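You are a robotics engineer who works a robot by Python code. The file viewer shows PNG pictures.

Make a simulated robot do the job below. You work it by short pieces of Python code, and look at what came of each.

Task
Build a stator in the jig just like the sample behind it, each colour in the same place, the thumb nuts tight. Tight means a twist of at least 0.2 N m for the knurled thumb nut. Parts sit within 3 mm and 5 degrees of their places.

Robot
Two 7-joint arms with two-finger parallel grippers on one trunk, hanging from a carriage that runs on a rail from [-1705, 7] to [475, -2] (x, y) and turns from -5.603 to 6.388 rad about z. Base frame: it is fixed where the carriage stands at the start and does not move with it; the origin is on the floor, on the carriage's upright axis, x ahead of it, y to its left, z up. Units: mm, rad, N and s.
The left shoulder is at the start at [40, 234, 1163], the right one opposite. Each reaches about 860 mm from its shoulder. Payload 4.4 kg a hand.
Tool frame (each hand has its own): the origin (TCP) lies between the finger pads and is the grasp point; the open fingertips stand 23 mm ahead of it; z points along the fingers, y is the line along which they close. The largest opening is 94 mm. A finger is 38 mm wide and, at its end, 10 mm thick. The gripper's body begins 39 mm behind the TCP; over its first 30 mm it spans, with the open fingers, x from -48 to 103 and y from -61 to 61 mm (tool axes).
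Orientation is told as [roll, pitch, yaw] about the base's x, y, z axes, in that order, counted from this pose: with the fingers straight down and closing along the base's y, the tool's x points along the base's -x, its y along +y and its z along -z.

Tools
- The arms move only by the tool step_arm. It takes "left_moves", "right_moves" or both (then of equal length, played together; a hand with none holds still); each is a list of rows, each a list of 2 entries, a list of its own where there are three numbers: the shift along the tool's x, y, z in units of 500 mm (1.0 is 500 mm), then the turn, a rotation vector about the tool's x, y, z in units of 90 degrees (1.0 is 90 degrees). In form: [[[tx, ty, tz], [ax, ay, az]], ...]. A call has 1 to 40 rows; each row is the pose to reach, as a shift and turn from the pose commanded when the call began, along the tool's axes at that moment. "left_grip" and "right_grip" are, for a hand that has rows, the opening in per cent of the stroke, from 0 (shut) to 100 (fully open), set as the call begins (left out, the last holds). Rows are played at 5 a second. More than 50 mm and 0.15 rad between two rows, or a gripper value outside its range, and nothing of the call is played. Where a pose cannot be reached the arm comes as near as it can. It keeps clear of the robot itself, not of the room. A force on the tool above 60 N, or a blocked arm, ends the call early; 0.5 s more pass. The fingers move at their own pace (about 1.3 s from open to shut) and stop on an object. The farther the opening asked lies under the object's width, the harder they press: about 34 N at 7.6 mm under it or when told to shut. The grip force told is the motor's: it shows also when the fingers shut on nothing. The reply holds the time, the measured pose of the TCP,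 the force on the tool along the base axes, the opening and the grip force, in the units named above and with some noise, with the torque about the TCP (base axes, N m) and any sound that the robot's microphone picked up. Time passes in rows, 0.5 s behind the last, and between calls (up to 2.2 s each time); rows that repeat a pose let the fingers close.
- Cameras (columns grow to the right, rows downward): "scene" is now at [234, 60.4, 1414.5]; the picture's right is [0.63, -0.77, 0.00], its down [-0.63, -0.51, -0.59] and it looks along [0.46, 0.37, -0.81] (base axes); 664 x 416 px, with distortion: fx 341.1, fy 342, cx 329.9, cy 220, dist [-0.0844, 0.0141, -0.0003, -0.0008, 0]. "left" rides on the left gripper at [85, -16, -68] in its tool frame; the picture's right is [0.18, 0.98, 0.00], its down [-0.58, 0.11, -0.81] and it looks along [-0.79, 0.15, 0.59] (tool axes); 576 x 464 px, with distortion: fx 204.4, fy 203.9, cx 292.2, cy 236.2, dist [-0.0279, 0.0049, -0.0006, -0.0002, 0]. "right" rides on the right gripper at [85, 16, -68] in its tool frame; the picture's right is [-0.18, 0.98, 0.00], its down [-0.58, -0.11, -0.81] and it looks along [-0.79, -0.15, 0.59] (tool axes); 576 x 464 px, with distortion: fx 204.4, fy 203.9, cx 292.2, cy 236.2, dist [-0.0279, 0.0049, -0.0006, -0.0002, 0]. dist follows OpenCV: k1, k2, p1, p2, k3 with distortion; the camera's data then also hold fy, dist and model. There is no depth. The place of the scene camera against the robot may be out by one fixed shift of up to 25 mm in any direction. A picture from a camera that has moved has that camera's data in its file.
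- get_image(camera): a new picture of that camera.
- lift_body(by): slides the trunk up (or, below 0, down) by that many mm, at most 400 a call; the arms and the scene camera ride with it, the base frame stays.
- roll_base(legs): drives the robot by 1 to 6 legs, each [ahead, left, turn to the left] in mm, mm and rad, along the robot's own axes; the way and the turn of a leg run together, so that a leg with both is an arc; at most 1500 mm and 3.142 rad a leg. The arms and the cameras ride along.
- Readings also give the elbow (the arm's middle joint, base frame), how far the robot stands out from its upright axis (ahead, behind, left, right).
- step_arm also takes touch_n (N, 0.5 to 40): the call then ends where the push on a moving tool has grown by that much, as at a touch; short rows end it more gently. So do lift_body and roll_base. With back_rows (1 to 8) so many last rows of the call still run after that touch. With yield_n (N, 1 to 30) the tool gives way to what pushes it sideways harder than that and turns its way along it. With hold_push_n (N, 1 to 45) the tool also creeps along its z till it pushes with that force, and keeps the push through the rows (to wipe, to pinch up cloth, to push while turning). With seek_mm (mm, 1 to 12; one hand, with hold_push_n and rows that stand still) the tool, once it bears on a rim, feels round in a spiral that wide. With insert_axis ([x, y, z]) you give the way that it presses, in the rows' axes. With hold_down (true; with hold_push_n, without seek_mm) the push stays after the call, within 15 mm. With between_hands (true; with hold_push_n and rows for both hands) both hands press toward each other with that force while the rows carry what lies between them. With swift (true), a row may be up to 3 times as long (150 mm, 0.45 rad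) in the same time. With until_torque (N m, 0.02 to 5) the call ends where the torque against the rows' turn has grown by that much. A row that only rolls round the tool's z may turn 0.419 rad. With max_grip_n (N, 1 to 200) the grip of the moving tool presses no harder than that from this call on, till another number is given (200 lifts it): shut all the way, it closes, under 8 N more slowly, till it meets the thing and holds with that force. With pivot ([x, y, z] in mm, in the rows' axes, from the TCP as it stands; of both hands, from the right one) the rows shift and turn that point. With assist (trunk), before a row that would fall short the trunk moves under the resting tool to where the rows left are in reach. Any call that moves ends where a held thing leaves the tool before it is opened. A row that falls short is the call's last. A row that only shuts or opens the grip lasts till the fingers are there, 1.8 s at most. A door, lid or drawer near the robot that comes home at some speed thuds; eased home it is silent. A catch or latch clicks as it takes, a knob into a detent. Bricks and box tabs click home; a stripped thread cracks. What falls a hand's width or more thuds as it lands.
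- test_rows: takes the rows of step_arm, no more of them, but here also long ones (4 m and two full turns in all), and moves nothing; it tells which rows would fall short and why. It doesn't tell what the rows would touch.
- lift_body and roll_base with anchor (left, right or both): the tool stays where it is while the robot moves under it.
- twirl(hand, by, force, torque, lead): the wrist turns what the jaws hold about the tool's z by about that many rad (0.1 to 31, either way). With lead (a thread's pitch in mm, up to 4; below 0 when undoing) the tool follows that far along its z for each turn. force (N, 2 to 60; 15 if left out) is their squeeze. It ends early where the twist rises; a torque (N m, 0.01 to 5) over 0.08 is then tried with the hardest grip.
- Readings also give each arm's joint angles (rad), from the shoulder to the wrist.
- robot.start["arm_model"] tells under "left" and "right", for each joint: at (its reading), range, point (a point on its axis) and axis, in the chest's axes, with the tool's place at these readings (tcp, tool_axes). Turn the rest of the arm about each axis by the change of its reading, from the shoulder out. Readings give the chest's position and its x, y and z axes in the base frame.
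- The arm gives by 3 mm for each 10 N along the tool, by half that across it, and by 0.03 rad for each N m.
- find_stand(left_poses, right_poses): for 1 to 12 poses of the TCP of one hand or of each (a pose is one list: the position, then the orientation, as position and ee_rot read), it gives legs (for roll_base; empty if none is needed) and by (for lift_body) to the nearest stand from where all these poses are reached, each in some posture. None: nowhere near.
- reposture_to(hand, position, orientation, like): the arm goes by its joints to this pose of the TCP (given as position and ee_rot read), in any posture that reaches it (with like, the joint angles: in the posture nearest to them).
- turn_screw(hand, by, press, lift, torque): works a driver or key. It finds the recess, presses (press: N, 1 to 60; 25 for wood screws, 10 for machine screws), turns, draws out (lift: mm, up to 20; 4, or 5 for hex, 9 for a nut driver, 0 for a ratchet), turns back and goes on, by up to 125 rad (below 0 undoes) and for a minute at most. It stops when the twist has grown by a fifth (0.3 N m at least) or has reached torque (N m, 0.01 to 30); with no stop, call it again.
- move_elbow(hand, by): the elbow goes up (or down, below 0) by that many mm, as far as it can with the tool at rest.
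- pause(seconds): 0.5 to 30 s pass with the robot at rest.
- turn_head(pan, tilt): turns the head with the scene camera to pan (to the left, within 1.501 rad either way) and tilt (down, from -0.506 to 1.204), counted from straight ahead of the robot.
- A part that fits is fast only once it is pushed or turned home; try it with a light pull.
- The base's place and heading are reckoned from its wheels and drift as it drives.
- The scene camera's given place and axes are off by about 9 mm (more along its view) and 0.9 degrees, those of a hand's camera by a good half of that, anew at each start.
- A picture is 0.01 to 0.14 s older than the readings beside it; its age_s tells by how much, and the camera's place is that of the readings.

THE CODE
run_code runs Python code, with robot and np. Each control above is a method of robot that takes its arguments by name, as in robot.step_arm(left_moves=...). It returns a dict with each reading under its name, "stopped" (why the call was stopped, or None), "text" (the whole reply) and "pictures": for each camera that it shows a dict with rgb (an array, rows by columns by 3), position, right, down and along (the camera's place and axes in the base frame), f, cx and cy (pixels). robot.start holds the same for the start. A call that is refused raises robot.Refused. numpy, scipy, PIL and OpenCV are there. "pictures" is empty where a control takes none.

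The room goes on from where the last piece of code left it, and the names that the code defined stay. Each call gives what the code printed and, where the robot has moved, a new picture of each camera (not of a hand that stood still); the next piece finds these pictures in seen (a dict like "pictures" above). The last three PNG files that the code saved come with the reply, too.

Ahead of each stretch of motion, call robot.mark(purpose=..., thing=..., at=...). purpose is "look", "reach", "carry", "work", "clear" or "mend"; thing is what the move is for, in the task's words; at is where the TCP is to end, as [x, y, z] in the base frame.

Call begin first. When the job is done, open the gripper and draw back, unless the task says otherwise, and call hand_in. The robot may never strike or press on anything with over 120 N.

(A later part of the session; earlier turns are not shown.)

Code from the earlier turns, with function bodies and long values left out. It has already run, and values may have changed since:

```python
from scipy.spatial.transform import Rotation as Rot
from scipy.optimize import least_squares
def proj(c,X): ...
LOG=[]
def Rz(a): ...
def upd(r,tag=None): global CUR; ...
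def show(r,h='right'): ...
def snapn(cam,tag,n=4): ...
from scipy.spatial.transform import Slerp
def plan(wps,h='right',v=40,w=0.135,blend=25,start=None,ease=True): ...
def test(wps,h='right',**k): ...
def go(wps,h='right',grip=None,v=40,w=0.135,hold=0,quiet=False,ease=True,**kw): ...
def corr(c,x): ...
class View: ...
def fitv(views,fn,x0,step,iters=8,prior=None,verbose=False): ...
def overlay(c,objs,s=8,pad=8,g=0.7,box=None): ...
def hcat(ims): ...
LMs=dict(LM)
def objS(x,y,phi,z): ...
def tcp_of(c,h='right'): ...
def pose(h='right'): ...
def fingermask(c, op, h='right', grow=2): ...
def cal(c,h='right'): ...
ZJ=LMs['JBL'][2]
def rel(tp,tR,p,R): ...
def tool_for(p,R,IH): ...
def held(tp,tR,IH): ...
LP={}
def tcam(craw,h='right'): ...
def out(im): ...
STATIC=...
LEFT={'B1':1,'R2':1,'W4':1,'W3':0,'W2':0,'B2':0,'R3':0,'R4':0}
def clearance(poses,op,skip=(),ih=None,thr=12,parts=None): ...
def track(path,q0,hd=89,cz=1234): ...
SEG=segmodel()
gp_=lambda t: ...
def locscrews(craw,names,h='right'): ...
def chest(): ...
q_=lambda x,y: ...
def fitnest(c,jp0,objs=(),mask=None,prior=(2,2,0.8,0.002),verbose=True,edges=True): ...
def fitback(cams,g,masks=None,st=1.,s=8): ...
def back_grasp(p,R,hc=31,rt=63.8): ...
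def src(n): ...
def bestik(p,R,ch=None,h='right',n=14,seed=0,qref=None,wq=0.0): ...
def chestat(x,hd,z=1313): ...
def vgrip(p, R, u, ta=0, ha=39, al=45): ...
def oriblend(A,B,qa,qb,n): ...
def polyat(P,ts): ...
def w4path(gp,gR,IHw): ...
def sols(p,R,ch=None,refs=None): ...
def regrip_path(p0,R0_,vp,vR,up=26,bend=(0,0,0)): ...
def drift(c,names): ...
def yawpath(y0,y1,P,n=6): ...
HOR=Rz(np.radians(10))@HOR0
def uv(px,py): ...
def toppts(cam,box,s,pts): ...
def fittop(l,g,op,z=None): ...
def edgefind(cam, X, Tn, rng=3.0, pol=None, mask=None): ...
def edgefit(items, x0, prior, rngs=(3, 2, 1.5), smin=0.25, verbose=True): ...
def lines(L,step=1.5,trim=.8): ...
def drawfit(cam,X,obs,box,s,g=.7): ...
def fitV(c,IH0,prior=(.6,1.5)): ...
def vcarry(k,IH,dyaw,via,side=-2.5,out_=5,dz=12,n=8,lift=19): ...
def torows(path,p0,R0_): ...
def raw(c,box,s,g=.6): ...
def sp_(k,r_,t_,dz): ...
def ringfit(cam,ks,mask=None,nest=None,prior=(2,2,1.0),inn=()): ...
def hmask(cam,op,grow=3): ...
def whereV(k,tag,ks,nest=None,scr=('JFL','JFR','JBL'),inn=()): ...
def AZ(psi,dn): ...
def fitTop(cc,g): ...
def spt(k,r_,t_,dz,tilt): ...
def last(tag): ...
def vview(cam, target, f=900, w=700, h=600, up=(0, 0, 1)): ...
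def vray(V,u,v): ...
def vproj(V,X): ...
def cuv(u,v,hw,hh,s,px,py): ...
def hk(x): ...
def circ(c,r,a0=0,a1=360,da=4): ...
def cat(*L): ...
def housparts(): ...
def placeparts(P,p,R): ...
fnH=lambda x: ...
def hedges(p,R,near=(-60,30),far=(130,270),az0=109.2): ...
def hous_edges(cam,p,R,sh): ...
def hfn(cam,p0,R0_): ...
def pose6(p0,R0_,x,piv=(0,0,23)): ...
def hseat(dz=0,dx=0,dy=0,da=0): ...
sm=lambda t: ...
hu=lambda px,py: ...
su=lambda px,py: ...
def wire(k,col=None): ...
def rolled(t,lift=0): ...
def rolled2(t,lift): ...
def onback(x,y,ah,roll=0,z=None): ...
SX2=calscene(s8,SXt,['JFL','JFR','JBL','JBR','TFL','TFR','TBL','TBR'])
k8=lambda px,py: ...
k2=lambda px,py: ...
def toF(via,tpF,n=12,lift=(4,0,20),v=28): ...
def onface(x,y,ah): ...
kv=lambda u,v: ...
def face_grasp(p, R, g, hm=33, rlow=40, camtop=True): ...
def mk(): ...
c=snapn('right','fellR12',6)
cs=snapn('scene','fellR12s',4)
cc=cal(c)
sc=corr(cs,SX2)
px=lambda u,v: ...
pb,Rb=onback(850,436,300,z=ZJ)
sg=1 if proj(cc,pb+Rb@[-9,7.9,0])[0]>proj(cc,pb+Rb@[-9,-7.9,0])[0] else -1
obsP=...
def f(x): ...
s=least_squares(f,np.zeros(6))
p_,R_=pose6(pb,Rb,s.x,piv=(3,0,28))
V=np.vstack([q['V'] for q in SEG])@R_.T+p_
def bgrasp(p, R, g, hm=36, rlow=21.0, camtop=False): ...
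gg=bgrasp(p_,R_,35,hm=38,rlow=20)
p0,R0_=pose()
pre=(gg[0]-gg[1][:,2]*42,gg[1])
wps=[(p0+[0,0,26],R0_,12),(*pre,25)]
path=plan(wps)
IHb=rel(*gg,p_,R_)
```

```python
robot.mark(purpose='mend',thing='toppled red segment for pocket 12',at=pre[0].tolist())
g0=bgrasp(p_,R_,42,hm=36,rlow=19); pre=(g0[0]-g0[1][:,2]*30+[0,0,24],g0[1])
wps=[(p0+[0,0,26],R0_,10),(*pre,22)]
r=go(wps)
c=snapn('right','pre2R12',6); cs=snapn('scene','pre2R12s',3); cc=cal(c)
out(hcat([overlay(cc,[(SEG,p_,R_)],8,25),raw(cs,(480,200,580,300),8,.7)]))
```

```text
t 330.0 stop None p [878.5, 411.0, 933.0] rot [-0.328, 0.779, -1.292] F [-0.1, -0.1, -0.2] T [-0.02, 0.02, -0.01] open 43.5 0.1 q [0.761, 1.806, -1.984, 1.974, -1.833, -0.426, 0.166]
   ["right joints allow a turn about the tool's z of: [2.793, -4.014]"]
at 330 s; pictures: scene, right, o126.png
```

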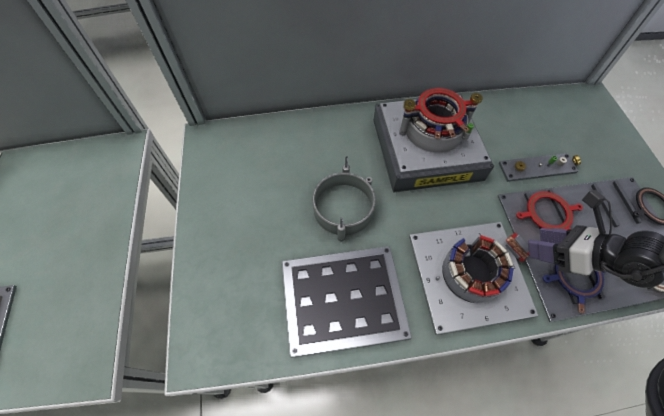

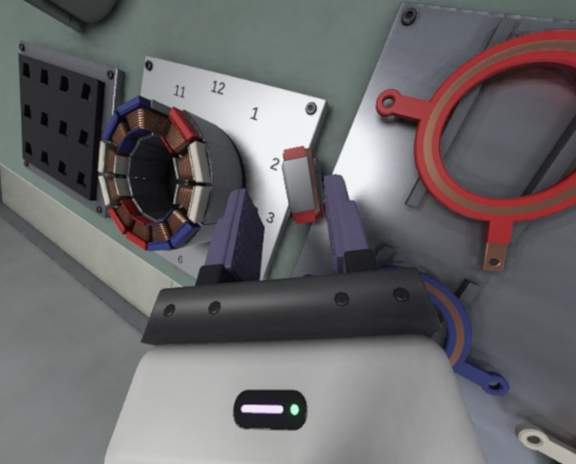

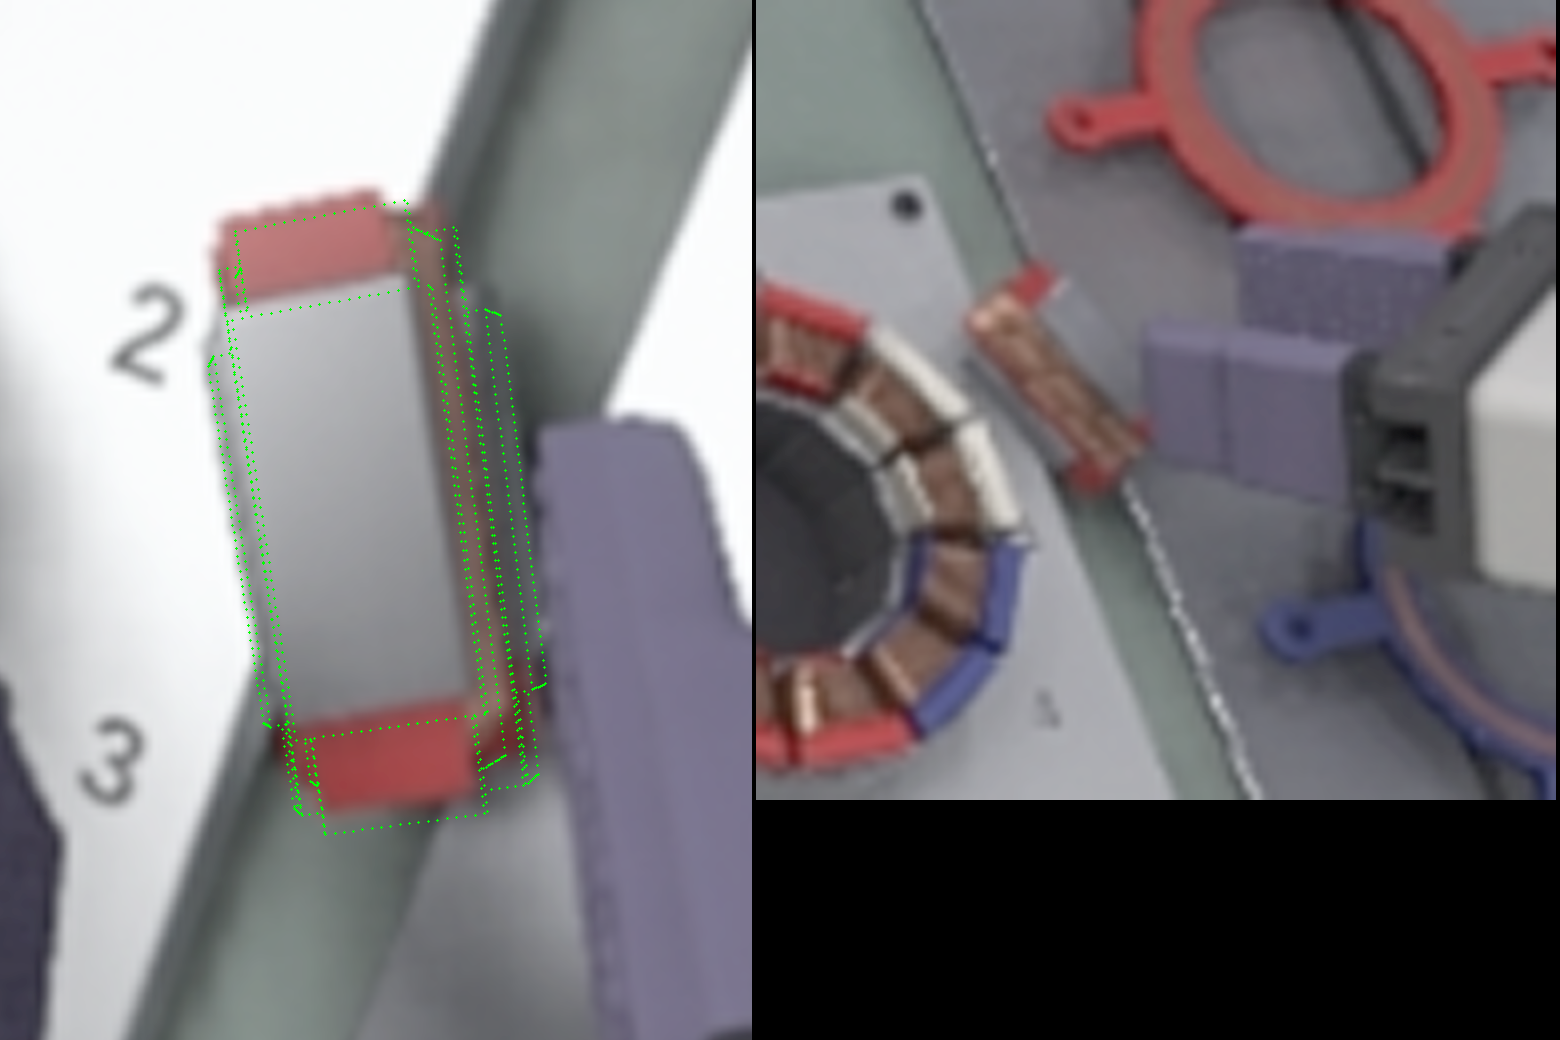

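```python
c1=gp_('fellR12') if not isinstance(gp_('fellR12'),dict) or 'rgb' in gp_('fellR12') else None
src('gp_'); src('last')
cc1=cal([l for l in LOG if l['tag']=='fellR12'][-1]['pic'])
l2=locscrews(c,['JBL','JBR']); cc2=cal(l2)
sc=corr(cs,SX2)
fn=lambda x,vi:[(SEG,*pose6(p_,R_,x,piv=(3,0,28)))]
x0=np.array([0,-.8,-1.2,0,0,0.])
vs=[View(cc2,fn(x0,0),pad=5,ss=2,mask=fingermask(cc2,44,'right',1)),View(cc1,fn(x0,0),pad=5,ss=2,mask=fingermask(cc1,44,'right',1))]
x,sd=fitv(vs,fn,x0,[.4,.4,.4,1,1,1.2],iters=14,prior=[3,3,3,5,5,5]); print(x,sd,[v.cost for v in vs])
pq,Rq=pose6(p_,R_,x,piv=(3,0,28)); print(pq,Rq.round(2))
V=np.vstack([q['V'] for q in SEG])@Rq.T+pq; print(V[np.argsort(V[:,2])[:6]].round(1))
out(hcat([overlay(cc2,[(SEG,pq,Rq)],8,8),overlay(cc1,[(SEG,pq,Rq)],8,box=(270,215,340,285)),overlay(sc,[(SEG,pq,Rq)],14,5)]))
```

```text
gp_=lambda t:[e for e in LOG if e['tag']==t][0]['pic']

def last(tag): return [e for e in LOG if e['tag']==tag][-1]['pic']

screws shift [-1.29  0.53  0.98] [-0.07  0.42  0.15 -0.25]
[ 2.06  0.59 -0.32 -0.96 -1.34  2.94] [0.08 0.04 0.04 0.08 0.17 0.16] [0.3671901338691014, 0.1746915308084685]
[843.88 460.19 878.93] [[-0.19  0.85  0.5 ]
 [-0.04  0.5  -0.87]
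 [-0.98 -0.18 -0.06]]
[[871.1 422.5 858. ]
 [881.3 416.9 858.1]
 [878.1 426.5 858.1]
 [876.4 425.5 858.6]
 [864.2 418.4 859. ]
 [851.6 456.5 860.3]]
at 330 s; pictures: o127.png
```

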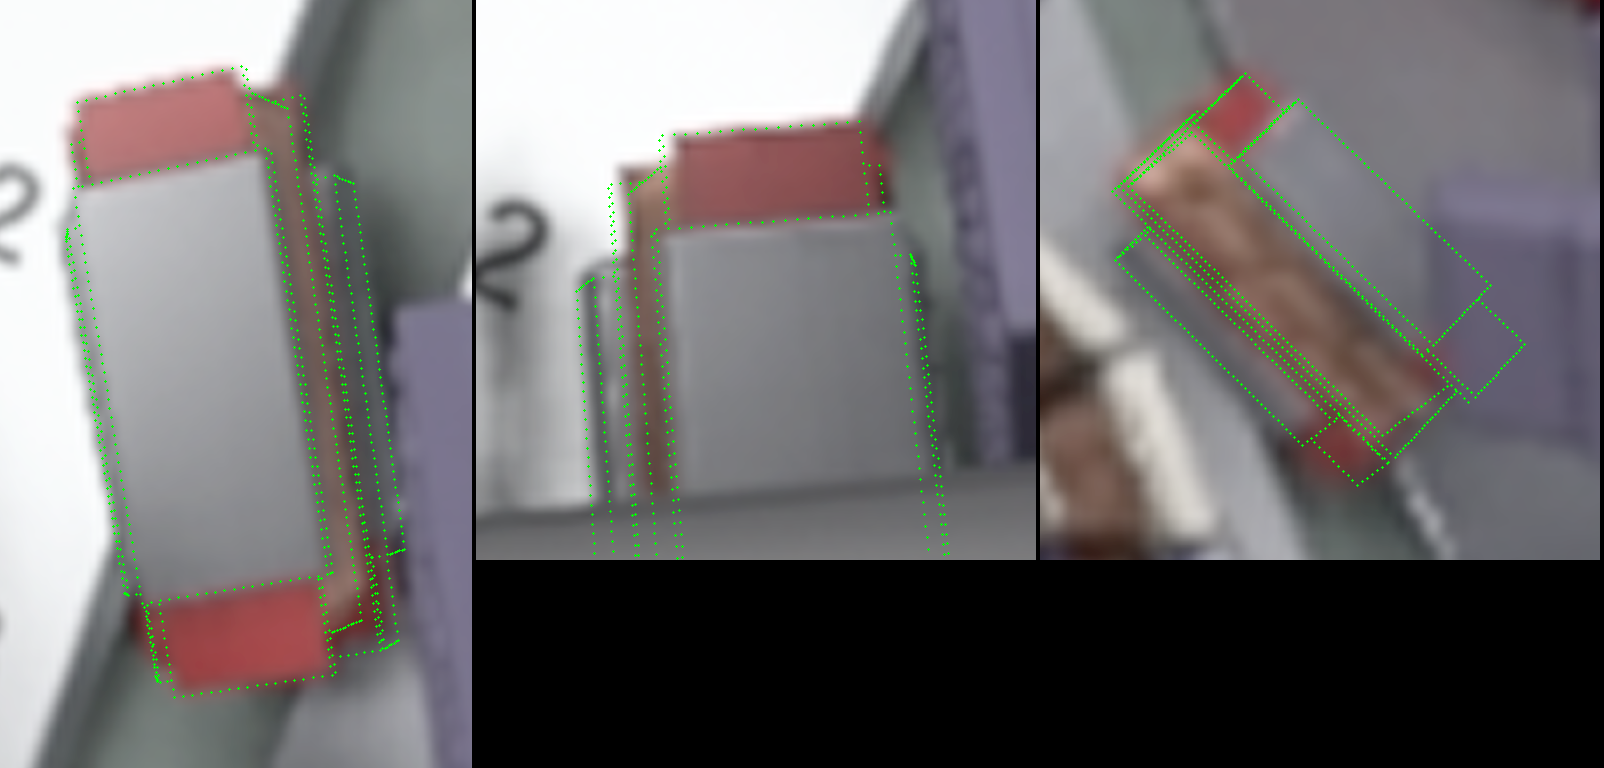

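```python
print({k:v for k,v in LMs.items() if k[0] in 'GJ'})
print([ (q['V'].min(0),q['V'].max(0)) for q in STATIC['ringplate']])
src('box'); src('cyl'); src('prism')
LP['R12']=(pq+[-.3,0,-1.0],Rq)
pq2=LP['R12'][0]
# tool: x along the top, roll 7.4 deg, pitch 1.5 deg
ah=np.radians(299.7); xh=np.array([np.cos(ah),np.sin(ah),-np.tan(np.radians(1.5))]); xh/=np.linalg.norm(xh)
yh=np.array([-np.sin(ah),np.cos(ah),-np.tan(np.radians(7.6))]); yh-=xh*(xh@yh); yh/=np.linalg.norm(yh)
zh=np.cross(yh,xh); zh*=np.sign(-zh[2]); gR=np.c_[xh,np.cross(zh,xh),zh]; print(gR.round(2))
tip=pq2+Rq@[15.5,0,33]; tip[2]=860.3; gp=tip-23*zh
gg=(gp,gR)
for s_ in(1,-1):
    for t_ in (19,29):
        print([ (gp+gR@[xx,s_*t_,23]).round(1).tolist() for xx in(-19,19)])
print('yoke edges',[(pq2+Rq@[15.5,t,h]).round(1).tolist() for t in(-15.9,15.9) for h in(8.1,47.4)])
clearance([gg],38)
sols(*gg,refs=([0.8,1.7,-1.9,1.9,-1.8,-.4,3],[0.8,1.7,-1.9,1.9,0,-.4,1.5],[0.8,1.7,-1.9,1.9,-2,-.4,-2.5],[0.8,1.7,-1.9,1.9,1,.4,0]))
IHb=rel(*gg,pq2,Rq); print(IHb)
sols(np.array([824,304,895.]),HOR,refs=([0.2,1.3,-1.9,1.97,-1.5,-1.6,-0.55],))
```

```text
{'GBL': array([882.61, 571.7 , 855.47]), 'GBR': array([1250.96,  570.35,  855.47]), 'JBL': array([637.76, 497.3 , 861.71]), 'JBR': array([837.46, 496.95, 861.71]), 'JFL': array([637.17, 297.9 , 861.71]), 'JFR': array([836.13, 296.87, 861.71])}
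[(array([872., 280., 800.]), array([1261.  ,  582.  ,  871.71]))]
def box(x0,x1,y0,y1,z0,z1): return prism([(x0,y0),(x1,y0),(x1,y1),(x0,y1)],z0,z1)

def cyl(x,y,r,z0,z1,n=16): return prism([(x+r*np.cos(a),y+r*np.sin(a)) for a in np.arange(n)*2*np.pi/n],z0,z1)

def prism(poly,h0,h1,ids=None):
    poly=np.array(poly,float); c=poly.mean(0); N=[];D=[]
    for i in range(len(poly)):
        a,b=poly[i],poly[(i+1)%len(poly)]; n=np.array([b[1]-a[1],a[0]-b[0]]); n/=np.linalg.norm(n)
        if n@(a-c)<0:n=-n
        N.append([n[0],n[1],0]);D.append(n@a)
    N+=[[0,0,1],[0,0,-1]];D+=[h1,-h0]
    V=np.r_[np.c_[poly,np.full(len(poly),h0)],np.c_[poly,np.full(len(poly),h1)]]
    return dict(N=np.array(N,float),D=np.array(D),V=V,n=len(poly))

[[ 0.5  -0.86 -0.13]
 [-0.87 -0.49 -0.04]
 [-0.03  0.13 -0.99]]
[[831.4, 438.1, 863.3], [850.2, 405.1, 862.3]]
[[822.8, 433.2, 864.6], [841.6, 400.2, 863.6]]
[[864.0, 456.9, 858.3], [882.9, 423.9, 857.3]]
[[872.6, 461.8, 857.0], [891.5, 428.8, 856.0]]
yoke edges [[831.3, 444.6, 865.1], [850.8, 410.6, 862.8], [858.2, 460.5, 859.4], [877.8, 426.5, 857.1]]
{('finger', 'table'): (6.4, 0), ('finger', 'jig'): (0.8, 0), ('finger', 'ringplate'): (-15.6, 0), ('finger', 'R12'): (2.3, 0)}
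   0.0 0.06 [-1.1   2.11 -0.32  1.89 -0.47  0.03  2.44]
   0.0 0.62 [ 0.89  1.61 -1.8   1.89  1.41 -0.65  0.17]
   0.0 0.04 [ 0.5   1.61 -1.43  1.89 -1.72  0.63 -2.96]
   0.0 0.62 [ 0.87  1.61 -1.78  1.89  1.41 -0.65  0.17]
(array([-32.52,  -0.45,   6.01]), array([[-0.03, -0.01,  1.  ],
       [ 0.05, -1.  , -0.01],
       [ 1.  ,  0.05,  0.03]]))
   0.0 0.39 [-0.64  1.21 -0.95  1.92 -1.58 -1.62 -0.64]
at 330 s; pictures: none, as the robot has not moved
```

```python
p0,R0_=pose(); pre=(gp-gR[:,2]*38,gR)
ob=oriblend((p0,R0_),pre,CUR['right_joint angles'],[0.89,1.61,-1.8,1.89,1.41,-.65,.17],4)
for p,R in ob: print(p.round(0),R[:,2].round(2),R[:,0].round(2))
mid=[(np.array([872,418,936.]),ob[1][1]),(np.array([866,424,935.]),ob[2][1]),(np.array([863,430,930.]),ob[3][1])]
rv=Rot.from_matrix(R0_.T@gR).as_rotvec(); print(rv,np.linalg.norm(rv))
sl=Slerp([0,1],Rot.from_matrix([R0_,gR]))
wps=[(mid[i][0],sl((i+1)/4).as_matrix()) for i in range(3)]+[pre]
path=plan(wps); clearance(path,40); print(len(path)); print(track(path,CUR['right_joint angles'],hd=np.degrees(1.975),cz=chest()[0][2]).round(2)[::2])
r=test(wps)
```

```text
[879. 412. 934.] [-0.49  0.55 -0.67] [-0.19  0.68  0.71]
[908. 473. 943.] [-0.2   0.74 -0.64] [0.51 0.64 0.57]
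[938. 490. 933.] [ 0.1   0.65 -0.75] [0.95 0.17 0.27]
[930. 466. 915.] [ 0.16  0.33 -0.93] [ 0.9  -0.43  0.  ]
[865. 434. 921.] [-0.13 -0.04 -0.99] [ 0.5  -0.87 -0.03]
[-1.18  0.13  2.85] 3.092902267144968
{('finger', 'R12'): (9.4, 11)}
25
[[   0.77    1.81   -1.99    1.98   -1.77   -0.42    0.15    0.01 1346.43]
 [   0.79    1.81   -2.      2.04   -1.42   -0.41    0.04    0.03 1346.58]
 [   0.75    1.81   -1.95    2.09   -1.04   -0.43   -0.07    0.03 1348.09]
 [   0.7     1.8    -1.88    2.14   -0.7    -0.48   -0.14    0.02 1349.24]
 [   0.67    1.79   -1.81    2.17   -0.39   -0.53   -0.16    0.02 1348.77]
 [   0.65    1.78   -1.74    2.19   -0.11   -0.58   -0.15    0.01 1347.22]
 [   0.64    1.77   -1.68    2.19    0.17   -0.62   -0.13    0.01 1344.62]
 [   0.65    1.75   -1.63    2.18    0.42   -0.65   -0.09    0.01 1340.99]
 [   0.66    1.74   -1.59    2.15    0.66   -0.68   -0.05    0.01 1337.06]
 [   0.67    1.73   -1.57    2.11    0.9    -0.7     0.      0.01 1333.07]
 [   0.69    1.71   -1.55    2.05    1.12   -0.71    0.06    0.01 1329.25]
 [   0.7     1.7    -1.55    1.99    1.34   -0.71    0.11    0.01 1325.61]
 [   0.7     1.69   -1.55    1.96    1.47   -0.71    0.13    0.   1323.47]]
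25 rows: every row is in reach
at 330 s; pictures: scene
```

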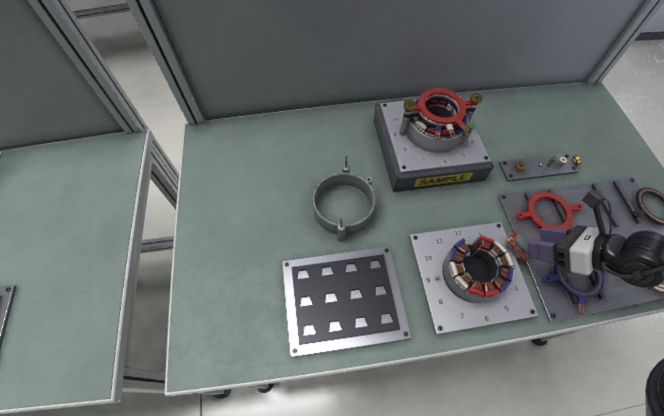

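```python
robot.mark(purpose='mend',thing='toppled red segment for pocket 12',at=gp.tolist())
r=go(wps+[(gp-gR[:,2]*20,gR,12)],grip=39)
c=snapn('right','pre3R12',6); cc3=cal(c)
try:
    l3=locscrews(c,['JBR']); 
except Exception as e: print(e)
fn=lambda x,vi:[(SEG,*pose6(pq2,Rq,x,piv=(3,0,28)))]
vs=[View(cc3,fn(np.zeros(6),0),pad=5,ss=2,mask=fingermask(cc3,39,'right',1))]
x,sd=fitv(vs,fn,np.zeros(6),[.4,.4,.4,1,1,1.2],iters=12,prior=[2,2,2,2,2,3]); print(x,sd,[v.cost for v in vs])
p3,R3=pose6(pq2,Rq,x,piv=(3,0,28)); tp,tR=tcp_of(c); print(rel(tp,tR,p3,R3), tp-(gp-gR[:,2]*20))
out(hcat([overlay(cc3,[(SEG,pq2,Rq)],8,18),overlay(cc3,[(SEG,p3,R3)],8,18)]))
```

```text
t 335.5 stop None p [862.5, 431.8, 903.2] rot [0.134, -0.03, 2.091] F [0.6, 0.7, -0.2] T [0.01, 0.0, 0.03] open 38.8 0.1 q [0.682, 1.658, -1.569, 1.932, 1.445, -0.668, 0.152]
   ["right joints allow a turn about the tool's z of: [2.793, -3.142]"]
screws shift [-0.2  -0.04  0.06] [-0.02 -0.  ]
[ 0.19  0.52 -0.89  0.74  3.97  1.08] [0.05 0.03 0.05 0.06 0.07 0.1 ] [0.539269880675919]
(array([-33.77,  -1.02,  23.28]), array([[-0.1 ,  0.01,  1.  ],
       [ 0.03, -1.  ,  0.01],
       [ 0.99,  0.03,  0.1 ]])) [ 0.62 -0.46 -1.16]
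at 336 s; pictures: scene, right, o128.png
```

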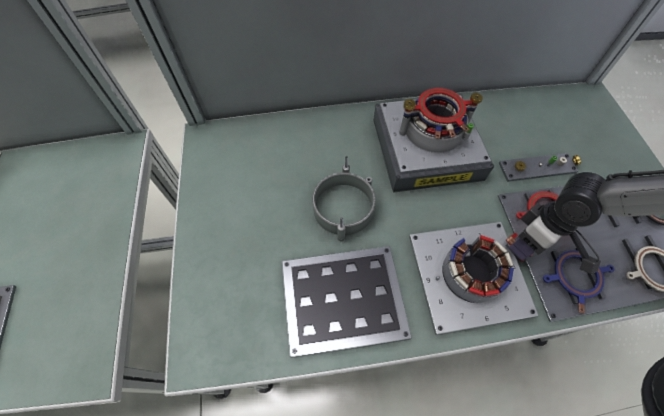

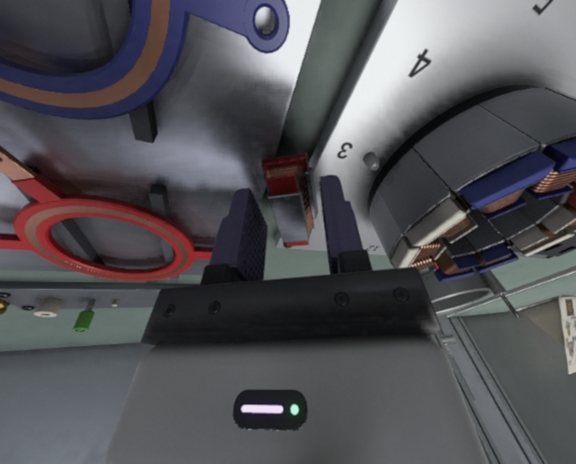

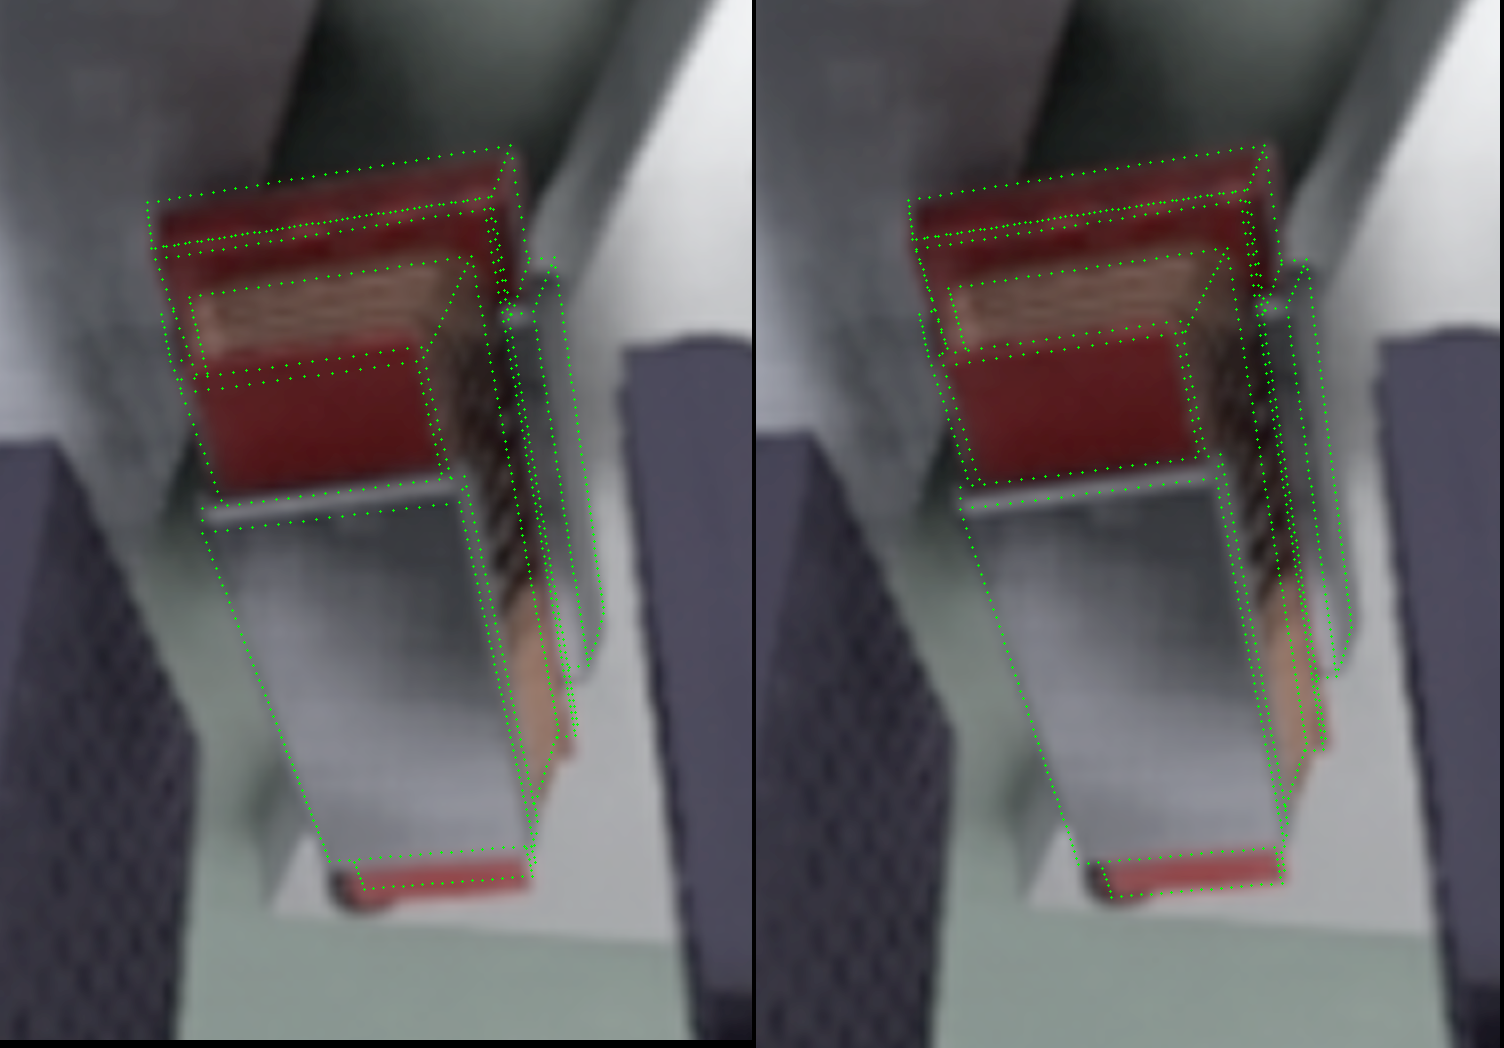

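```python
e=tp+tR@[0,-0.4,19.6]
r=go([(tp+tR@[0,-0.4,13],tR,6),(e,tR,2.5)],touch_n=4)
c=snapn('right','pre4R12',3); print(rel(*tcp_of(c),p3,R3))
```

```text
t 337.3 stop None p [861.0, 431.5, 883.7] rot [0.134, -0.03, 2.091] F [-1.0, -0.1, 0.7] T [0.01, -0.02, 0.01] open 38.8 0.0 q [0.661, 1.618, -1.583, 1.897, 1.422, -0.637, 0.166]
   ["right joints allow a turn about the tool's z of: [2.793, -3.142]"]
(array([-34.7 ,  -0.98,   4.97]), array([[-0.1 ,  0.01,  1.  ],
       [ 0.03, -1.  ,  0.01],
       [ 0.99,  0.03,  0.1 ]]))
at 337 s; pictures: scene, right
```

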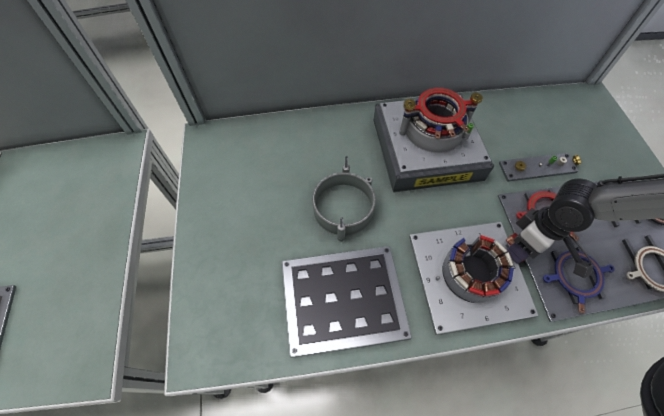

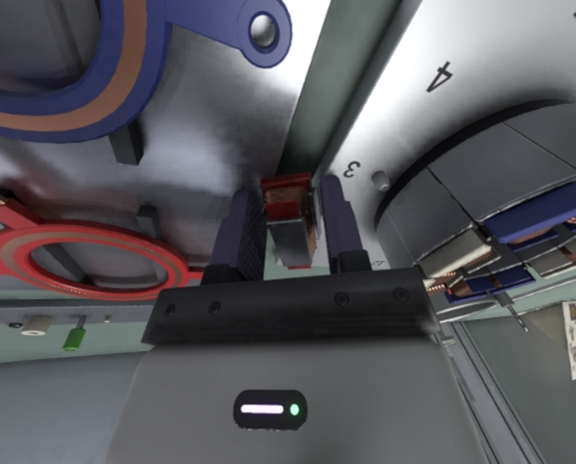

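```python
r=upd(robot.step_arm(right_moves=[[[0,0,0.7/500],[0,0,0]]]*6,right_grip=0)); show(r)
c=snapn('right','grip2R12',6); cc4=cal(c)
fn=lambda x,vi:[(SEG,*pose6(p3,R3,x,piv=(3,0,28)))]
vs=[View(cc4,fn(np.zeros(6),0),pad=5,ss=2,mask=fingermask(cc4,33,'right',1))]
x,sd=fitv(vs,fn,np.zeros(6),[.4,.4,.4,1,1,1.2],iters=14,prior=[2,2,2,3,3,3]); print(x,sd,[v.cost for v in vs])
p4,R4=pose6(p3,R3,x,piv=(3,0,28)); tp,tR=tcp_of(c); IHb=rel(tp,tR,p4,R4); print(IHb)
out(hcat([overlay(cc4,[(SEG,p4,R4)],8,18)]))
```

```text
t 339.3 stop None p [861.1, 431.8, 883.2] rot [0.134, -0.03, 2.091] F [-0.1, 0.1, 2.0] T [0.02, -0.04, 0.01] open 32.1 34.2 q [0.661, 1.616, -1.583, 1.895, 1.421, -0.637, 0.168]
   ["right joints allow a turn about the tool's z of: [2.793, -3.142]"]
[-0.7   0.46  0.58 -0.04  0.78  0.37] [0.06 0.03 0.06 0.08 0.09 0.12] [0.5529473146256457]
(array([-33.84,  -1.18,   3.46]), array([[-0.11,  0.01,  0.99],
       [ 0.02, -1.  ,  0.01],
       [ 0.99,  0.02,  0.11]]))
at 339 s; pictures: scene, right, o129.png
```

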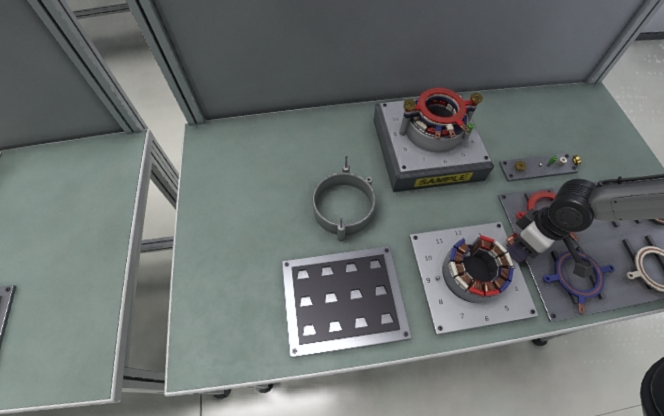

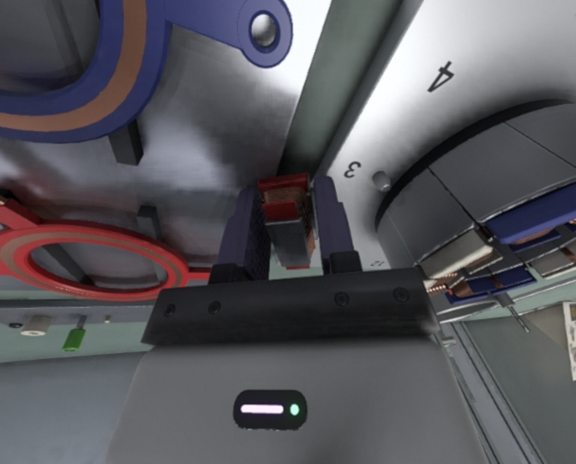

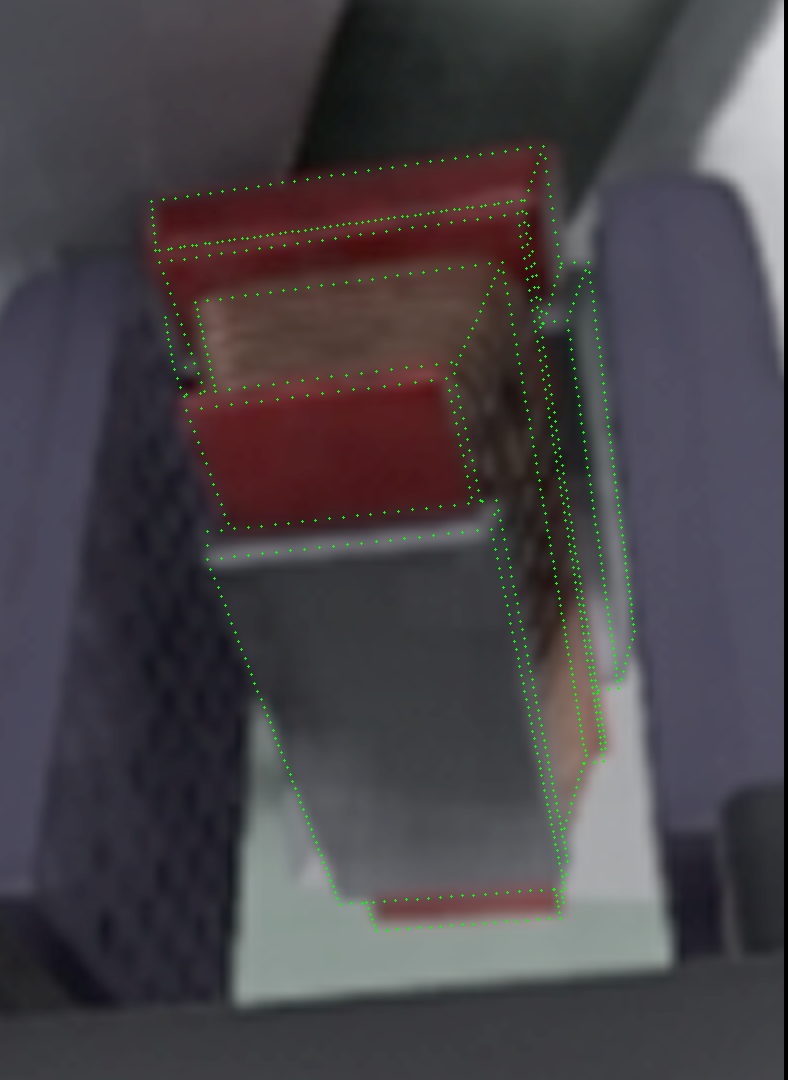

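```python
cc4b=cal(last('pre4R12'))
cams=[cc2,cc1,cc3,cc4b]; ops=[44,44,39,39]
def fn(x,vi):
    p,R=pose6(p3,R3,x[:6],piv=(3,0,28)); return [(SEG,p+x[6+3*vi:9+3*vi],R)]
x0=np.zeros(18)
vs=[View(cm,fn(x0,i),pad=5,ss=2,mask=fingermask(cm,ops[i],'right',1)) for i,cm in enumerate(cams)]
x,sd=fitv(vs,fn,x0,[.4,.4,.4,1,1,1.2]+[.4]*12,iters=12,prior=[3,3,3,4,4,4]+[.3]*12); print(x.round(2),[round(v.cost,2) for v in vs])
pj,Rj=pose6(p3,R3,x[:6],piv=(3,0,28)); print(pj,Rj.round(3),'pitch',np.degrees(np.arcsin(-Rj[2,2])))
def contacts(p,R):
    a=np.radians(np.linspace(-14.3,14.3,29)); A=np.array([[64.5*np.cos(t)-47,64.5*np.sin(t),h] for t in a for h in np.linspace(8.1,47.4,40)])@R.T+p
    L=np.array([[15.3,t,h] for t in np.linspace(-13.9,13.9,15) for h in(47.4,52,57.3)])@R.T+p
    W=np.r_[A,L]; return W[W[:,0]<847][:,2].min()-861.7, W[W[:,0]>872.5][:,2].min()-855.5
print(contacts(pj,Rj),contacts(p3,R3),contacts(pq,Rq))
print('in hand by joint fit',np.degrees(np.arcsin((tR.T@Rj)[2,2])), 'by held fit',np.degrees(np.arcsin(IHb[1][2,2])))
for t in ('F1','F2','F3'):
    for e in LOG:
        if e['tag']==t: print(t,e['r']['time'],e['r']['right_position'],e['r']['right_ee_rot'],e['r']['right_opening'],e['r']['right_force'])
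```

```text
[ 0.08 -0.4  -0.16 -0.38  0.7   0.44 -0.11 -0.18 -0.    0.49  0.37 -0.74  0.11  0.66 -0.62  0.02 -0.5   0.44] [0.38, 0.18, 0.53, 0.53]
[843.74 460.98 879.9 ] [[-0.2   0.86  0.48]
 [ 0.04  0.49 -0.87]
 [-0.98 -0.15 -0.14]] pitch 7.851033427692197
(np.float64(-1.0907081495995499), np.float64(-0.5584891258953348)) (np.float64(-1.0160739187303989), np.float64(-0.306818025487928)) (np.float64(-0.7990373097590009), np.float64(2.4319214909644415))
in hand by joint fit 6.237253443034938 by held fit 6.316456709563177
F1 181.4 [825.9, 313.3, 911.3] [-2.762, 1.565, 1.951] 32.1 [0.8, -0.5, -2.5]
F2 209.8 [493.7, 546.5, 960.4] [0.097, -0.114, -0.712] 0.0 [-0.8, -0.1, -0.2]
F2 222.4 [819.1, 306.5, 909.0] [-2.246, 1.568, 2.64] 29.4 [-0.6, -0.2, -2.4]
F3 256.3 [821.5, 311.4, 914.1] [1.565, 1.563, 0.169] 31.7 [0.3, -0.1, -2.3]
at 339 s; pictures: none, as the robot has not moved
```

```python
IHb=(IHb[0]+[0,.5,0],IHb[1])
def stand(x,y,phi,tilt,dz=0):
    R=Rz(np.radians(phi))@Rot.from_euler('y',tilt,degrees=True).as_matrix(); return np.array([x,y,ZJ+dz])+Rz(np.radians(phi))@[8.9,0,0]-R@[8.9,0,0],R
Fx=(816,304,98)
cen=lambda p,R:p+R@[3,0,28]
p0,R0_=pose(); hp,hR=held(p0,R0_,IHb); c0=cen(hp,hR)
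def lie(az,tip):
    # top toward az, raised by tip degrees
    R=Rz(np.radians(az))@Rot.from_euler('y',90-tip,degrees=True).as_matrix(); return R
def W(c_,R): return tool_for(np.array(c_,float)-R@[3,0,28],R,IHb)
Se=stand(*Fx,2,9); ce=cen(*Se)
wps=[(p0+[0,0,19],R0_,7),W([855,408,897],lie(338,-3)),W([851,382,898],lie(16,3)),W([845,354,900],lie(50,12)),W([834,330,903],lie(78,28)),W([822,312,905],lie(94,52)),W([816,306,904],lie(98,74)),(*tool_for(*Se,IHb),8)]
path=plan(wps,w=0.11,v=25); print(len(path)); clearance(path[3:],32,skip=('R12',),ih=IHb)
clearance([tool_for(*stand(*Fx,2,-1),IHb)],44,skip=('R12',))
print(track(path,CUR['right_joint angles'],hd=np.degrees(1.975),cz=chest()[0][2]).round(2)[::3])
r=test(wps,w=.11,v=25)
```

```text
38
{('finger', 'ringplate'): (4.2, 0), ('held', 'ringplate'): (3.2, 0), ('held', 'jig'): (9.0, 34), ('rail', 'ringplate'): (10.5, 34), ('body', 'table'): (2.8, 34)}
{('finger', 'jig'): (11.1, 0), ('rail', 'ringplate'): (10.5, 0), ('body', 'table'): (-3.3, 0)}
[[   0.66    1.62   -1.58    1.9     1.43   -0.64    0.16    0.   1301.5 ]
 [   0.67    1.66   -1.56    1.94    1.41   -0.68    0.13    0.   1312.29]
 [   0.66    1.66   -1.56    2.01    1.23   -0.75   -0.01    0.   1314.03]
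 [   0.64    1.67   -1.56    2.08    1.05   -0.81   -0.15    0.   1315.67]
 [   0.62    1.67   -1.57    2.13    0.92   -0.85   -0.35    0.   1316.28]
 [   0.59    1.67   -1.57    2.18    0.78   -0.88   -0.55    0.   1317.19]
 [   0.55    1.68   -1.61    2.26    0.55   -0.92   -0.67    0.   1317.94]
 [   0.51    1.68   -1.65    2.32    0.27   -0.95   -0.77    0.01 1317.88]
 [   0.44    1.66   -1.74    2.37   -0.14   -1.03   -0.77    0.01 1311.61]
 [   0.36    1.61   -1.84    2.37   -0.57   -1.17   -0.73    0.01 1295.1 ]
 [   0.27    1.52   -1.92    2.29   -0.98   -1.41   -0.68    0.01 1260.54]
 [   0.2     1.38   -1.95    2.14   -1.26   -1.7    -0.66    0.01 1211.15]
 [   0.16    1.24   -1.93    1.95   -1.43   -1.97   -0.66    0.01 1162.22]]
38 rows: every row is in reach
at 339 s; pictures: scene
```

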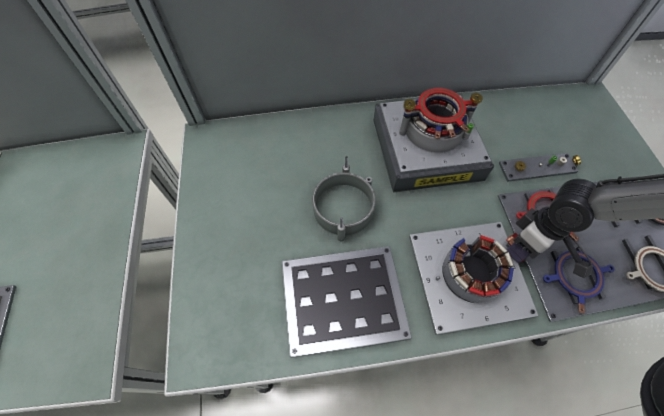

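```python
print(STATIC['table'][0]['V'].min(0))
Fx=(818,301,91)
Se=stand(*Fx,2,9)
wps=[(p0+[0,0,20],R0_,7),W([855,408,898],lie(337,-3)),W([851,382,899],lie(14,3)),W([845,354,901],lie(47,12)),W([834,327,904],lie(74,28)),W([823,308,906],lie(88,52)),W([818,302,905],lie(91,74)),(*tool_for(*Se,IHb),8)]
path=plan(wps,w=0.11,v=25); print(len(path)); clearance(path[3:],32,skip=('R12',),ih=IHb)
fin=tool_for(*stand(*Fx,2,-1),IHb); clearance([fin],44,skip=('R12',))
r=test(wps+[fin],w=.11,v=25)
for xy in ((818,301),):
    vg=vgrip(*stand(*Fx,0),u=-1,ta=0,ha=38); sols(*vg,refs=([0.8,1.6,-1.8,2,-2.5,-.6,1.3],[1.1,1.6,-1.97,1.93,2.5,-.5,1.3],[0.8,1.6,-1.8,2,-2.5,-.6,0]))
```

```text
[160. 250. 700.]
38
{('finger', 'ringplate'): (4.6, 0), ('held', 'ringplate'): (3.7, 0), ('held', 'jig'): (9.0, 34), ('body', 'table'): (4.8, 34)}
{('body', 'table'): (4.8, 0)}
38 rows: every row is in reach
   0.0 0.45 [-0.61  1.86 -0.92  2.06 -2.4  -0.57 -0.22]
   0.0 0.15 [ 1.36  1.95 -2.41  2.06  2.47 -0.54  1.03]
   0.0 0.45 [-0.62  1.86 -0.91  2.06 -2.4  -0.57 -0.23]
at 339 s; pictures: scene
```

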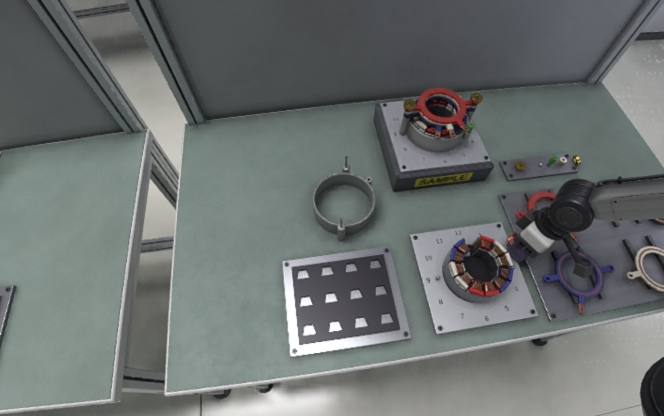

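```python
robot.mark(purpose='mend',thing='red segment for pocket 12',at=fin[0].tolist())
r=go(wps,w=0.11,v=25)
c=snapn('right','F4',6); tp,tR=tcp_of(c)
tc=tcam(c)
fn=lambda x,vi:[(SEG,*pose6(*IHb,x,piv=(3,0,28)))]
vs=[View(tc,fn(np.zeros(6),0),pad=5,ss=2,mask=fingermask(cal(c),33,'right',1))]
x,sd=fitv(vs,fn,np.zeros(6),[.4,.4,.4,1,1,1.2],iters=14,prior=[2,2,2,3,3,3]); print(x,sd,[v.cost for v in vs])
IHc=pose6(*IHb,x,piv=(3,0,28)); print(held(tp,tR,IHc))
out(hcat([overlay(tc,[(SEG,*IHb)],8,14),overlay(tc,[(SEG,*IHc)],8,14)]))
```

```text
t 347.5 stop None p [817.0, 294.4, 903.9] rot [3.038, 1.497, 1.51] F [-0.8, 0.6, -2.1] T [-0.05, -0.01, 0.02] open 32.1 33.5 q [-0.003, 1.211, -1.723, 1.953, -1.398, -2.007, -0.698]
   ["right joints allow a turn about the tool's z of: [3.665, -2.269]"]
[-0.57  0.68  0.33  0.64  0.99  1.26] [0.06 0.03 0.06 0.08 0.1  0.13] [0.5394927083099638]
(array([816.47, 300.35, 871.09]), array([[-0.04, -1.  ,  0.01],
       [ 1.  , -0.04,  0.06],
       [-0.06,  0.01,  1.  ]]))
at 348 s; pictures: scene, right, o130.png
```

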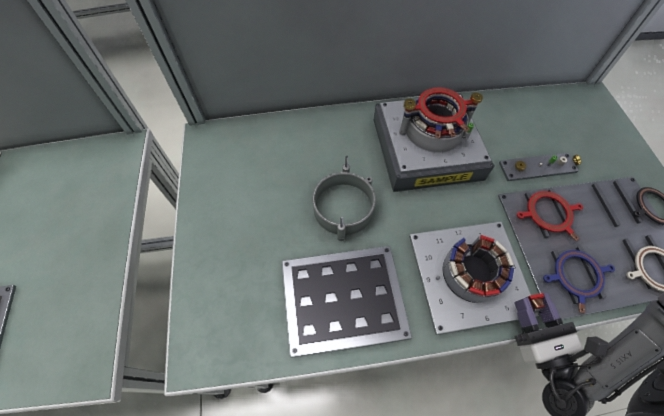

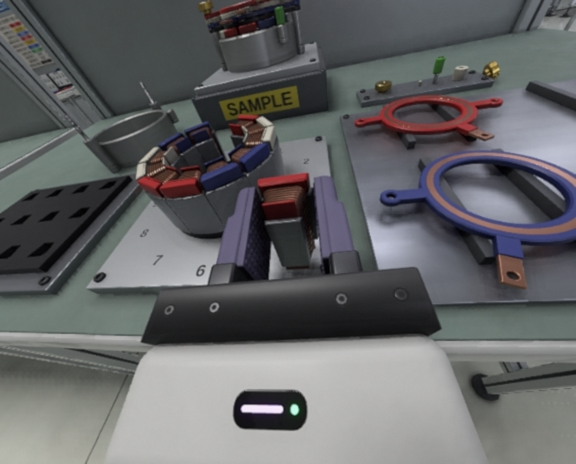

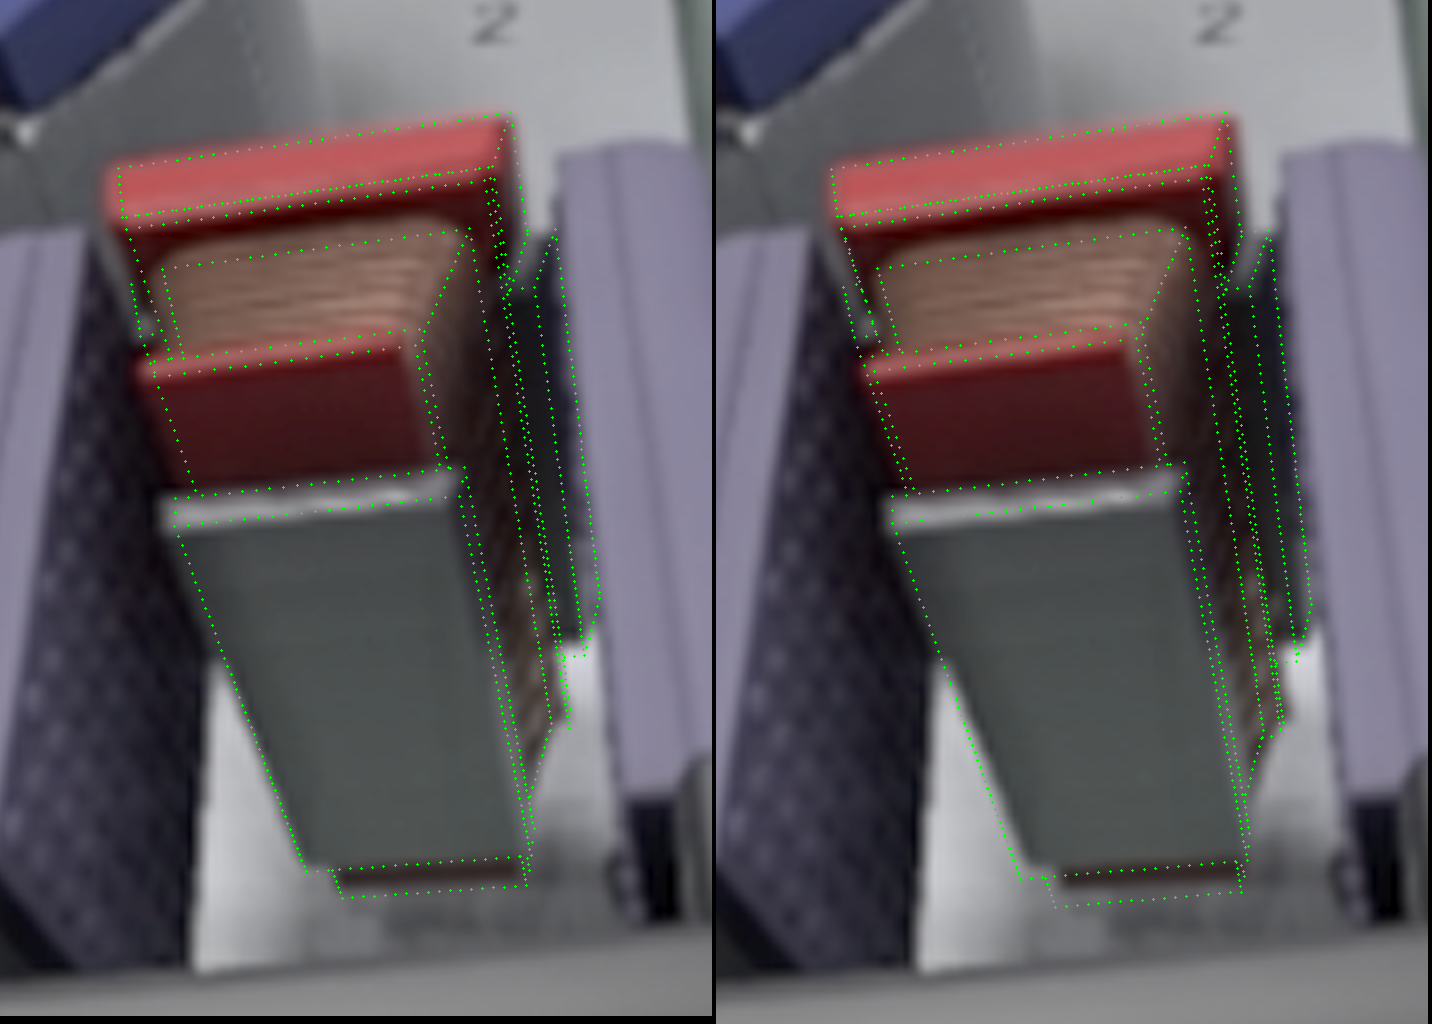

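```python
r=go([(*tool_for(*stand(*Fx,2,3),IHb),4),(*tool_for(*stand(*Fx,2,-2.5),IHb),1.3)],touch_n=3)
c=snapn('right','F4dn',4); tp,tR=tcp_of(c); hp,hR=held(tp,tR,IHb); print(hp,hR.round(3))
print(np.mean([robot.get_image(camera='right').get('right_force',[0,0,0]) for i in range(1)],0))
```

```text
t 348.6 stop stopped in row 3 (right hand): the force on the tool changed by as much as was asked; the commanded pose now lies on the row's line, as far along as the tool got p [817.1, 295.9, 901.6] rot [3.063, 1.498, 1.534] F [-0.3, 1.2, 0.0] T [-0.09, 0.12, -0.05] open 32.1 34.0 q [-0.044, 1.208, -1.672, 1.946, -1.405, -1.991, -0.698]
   ["right joints allow a turn about the tool's z of: [3.665, -2.269]", "stopped in row 3 (right hand): the force on the tool changed by as much as was asked; the commanded pose now lies on the row's line, as far along as the tool got"]
[816.28 301.7  868.52] [[-0.02 -1.    0.  ]
 [ 1.   -0.02  0.04]
 [-0.04  0.    1.  ]]
[0. 0. 0.]
at 349 s; pictures: scene
```

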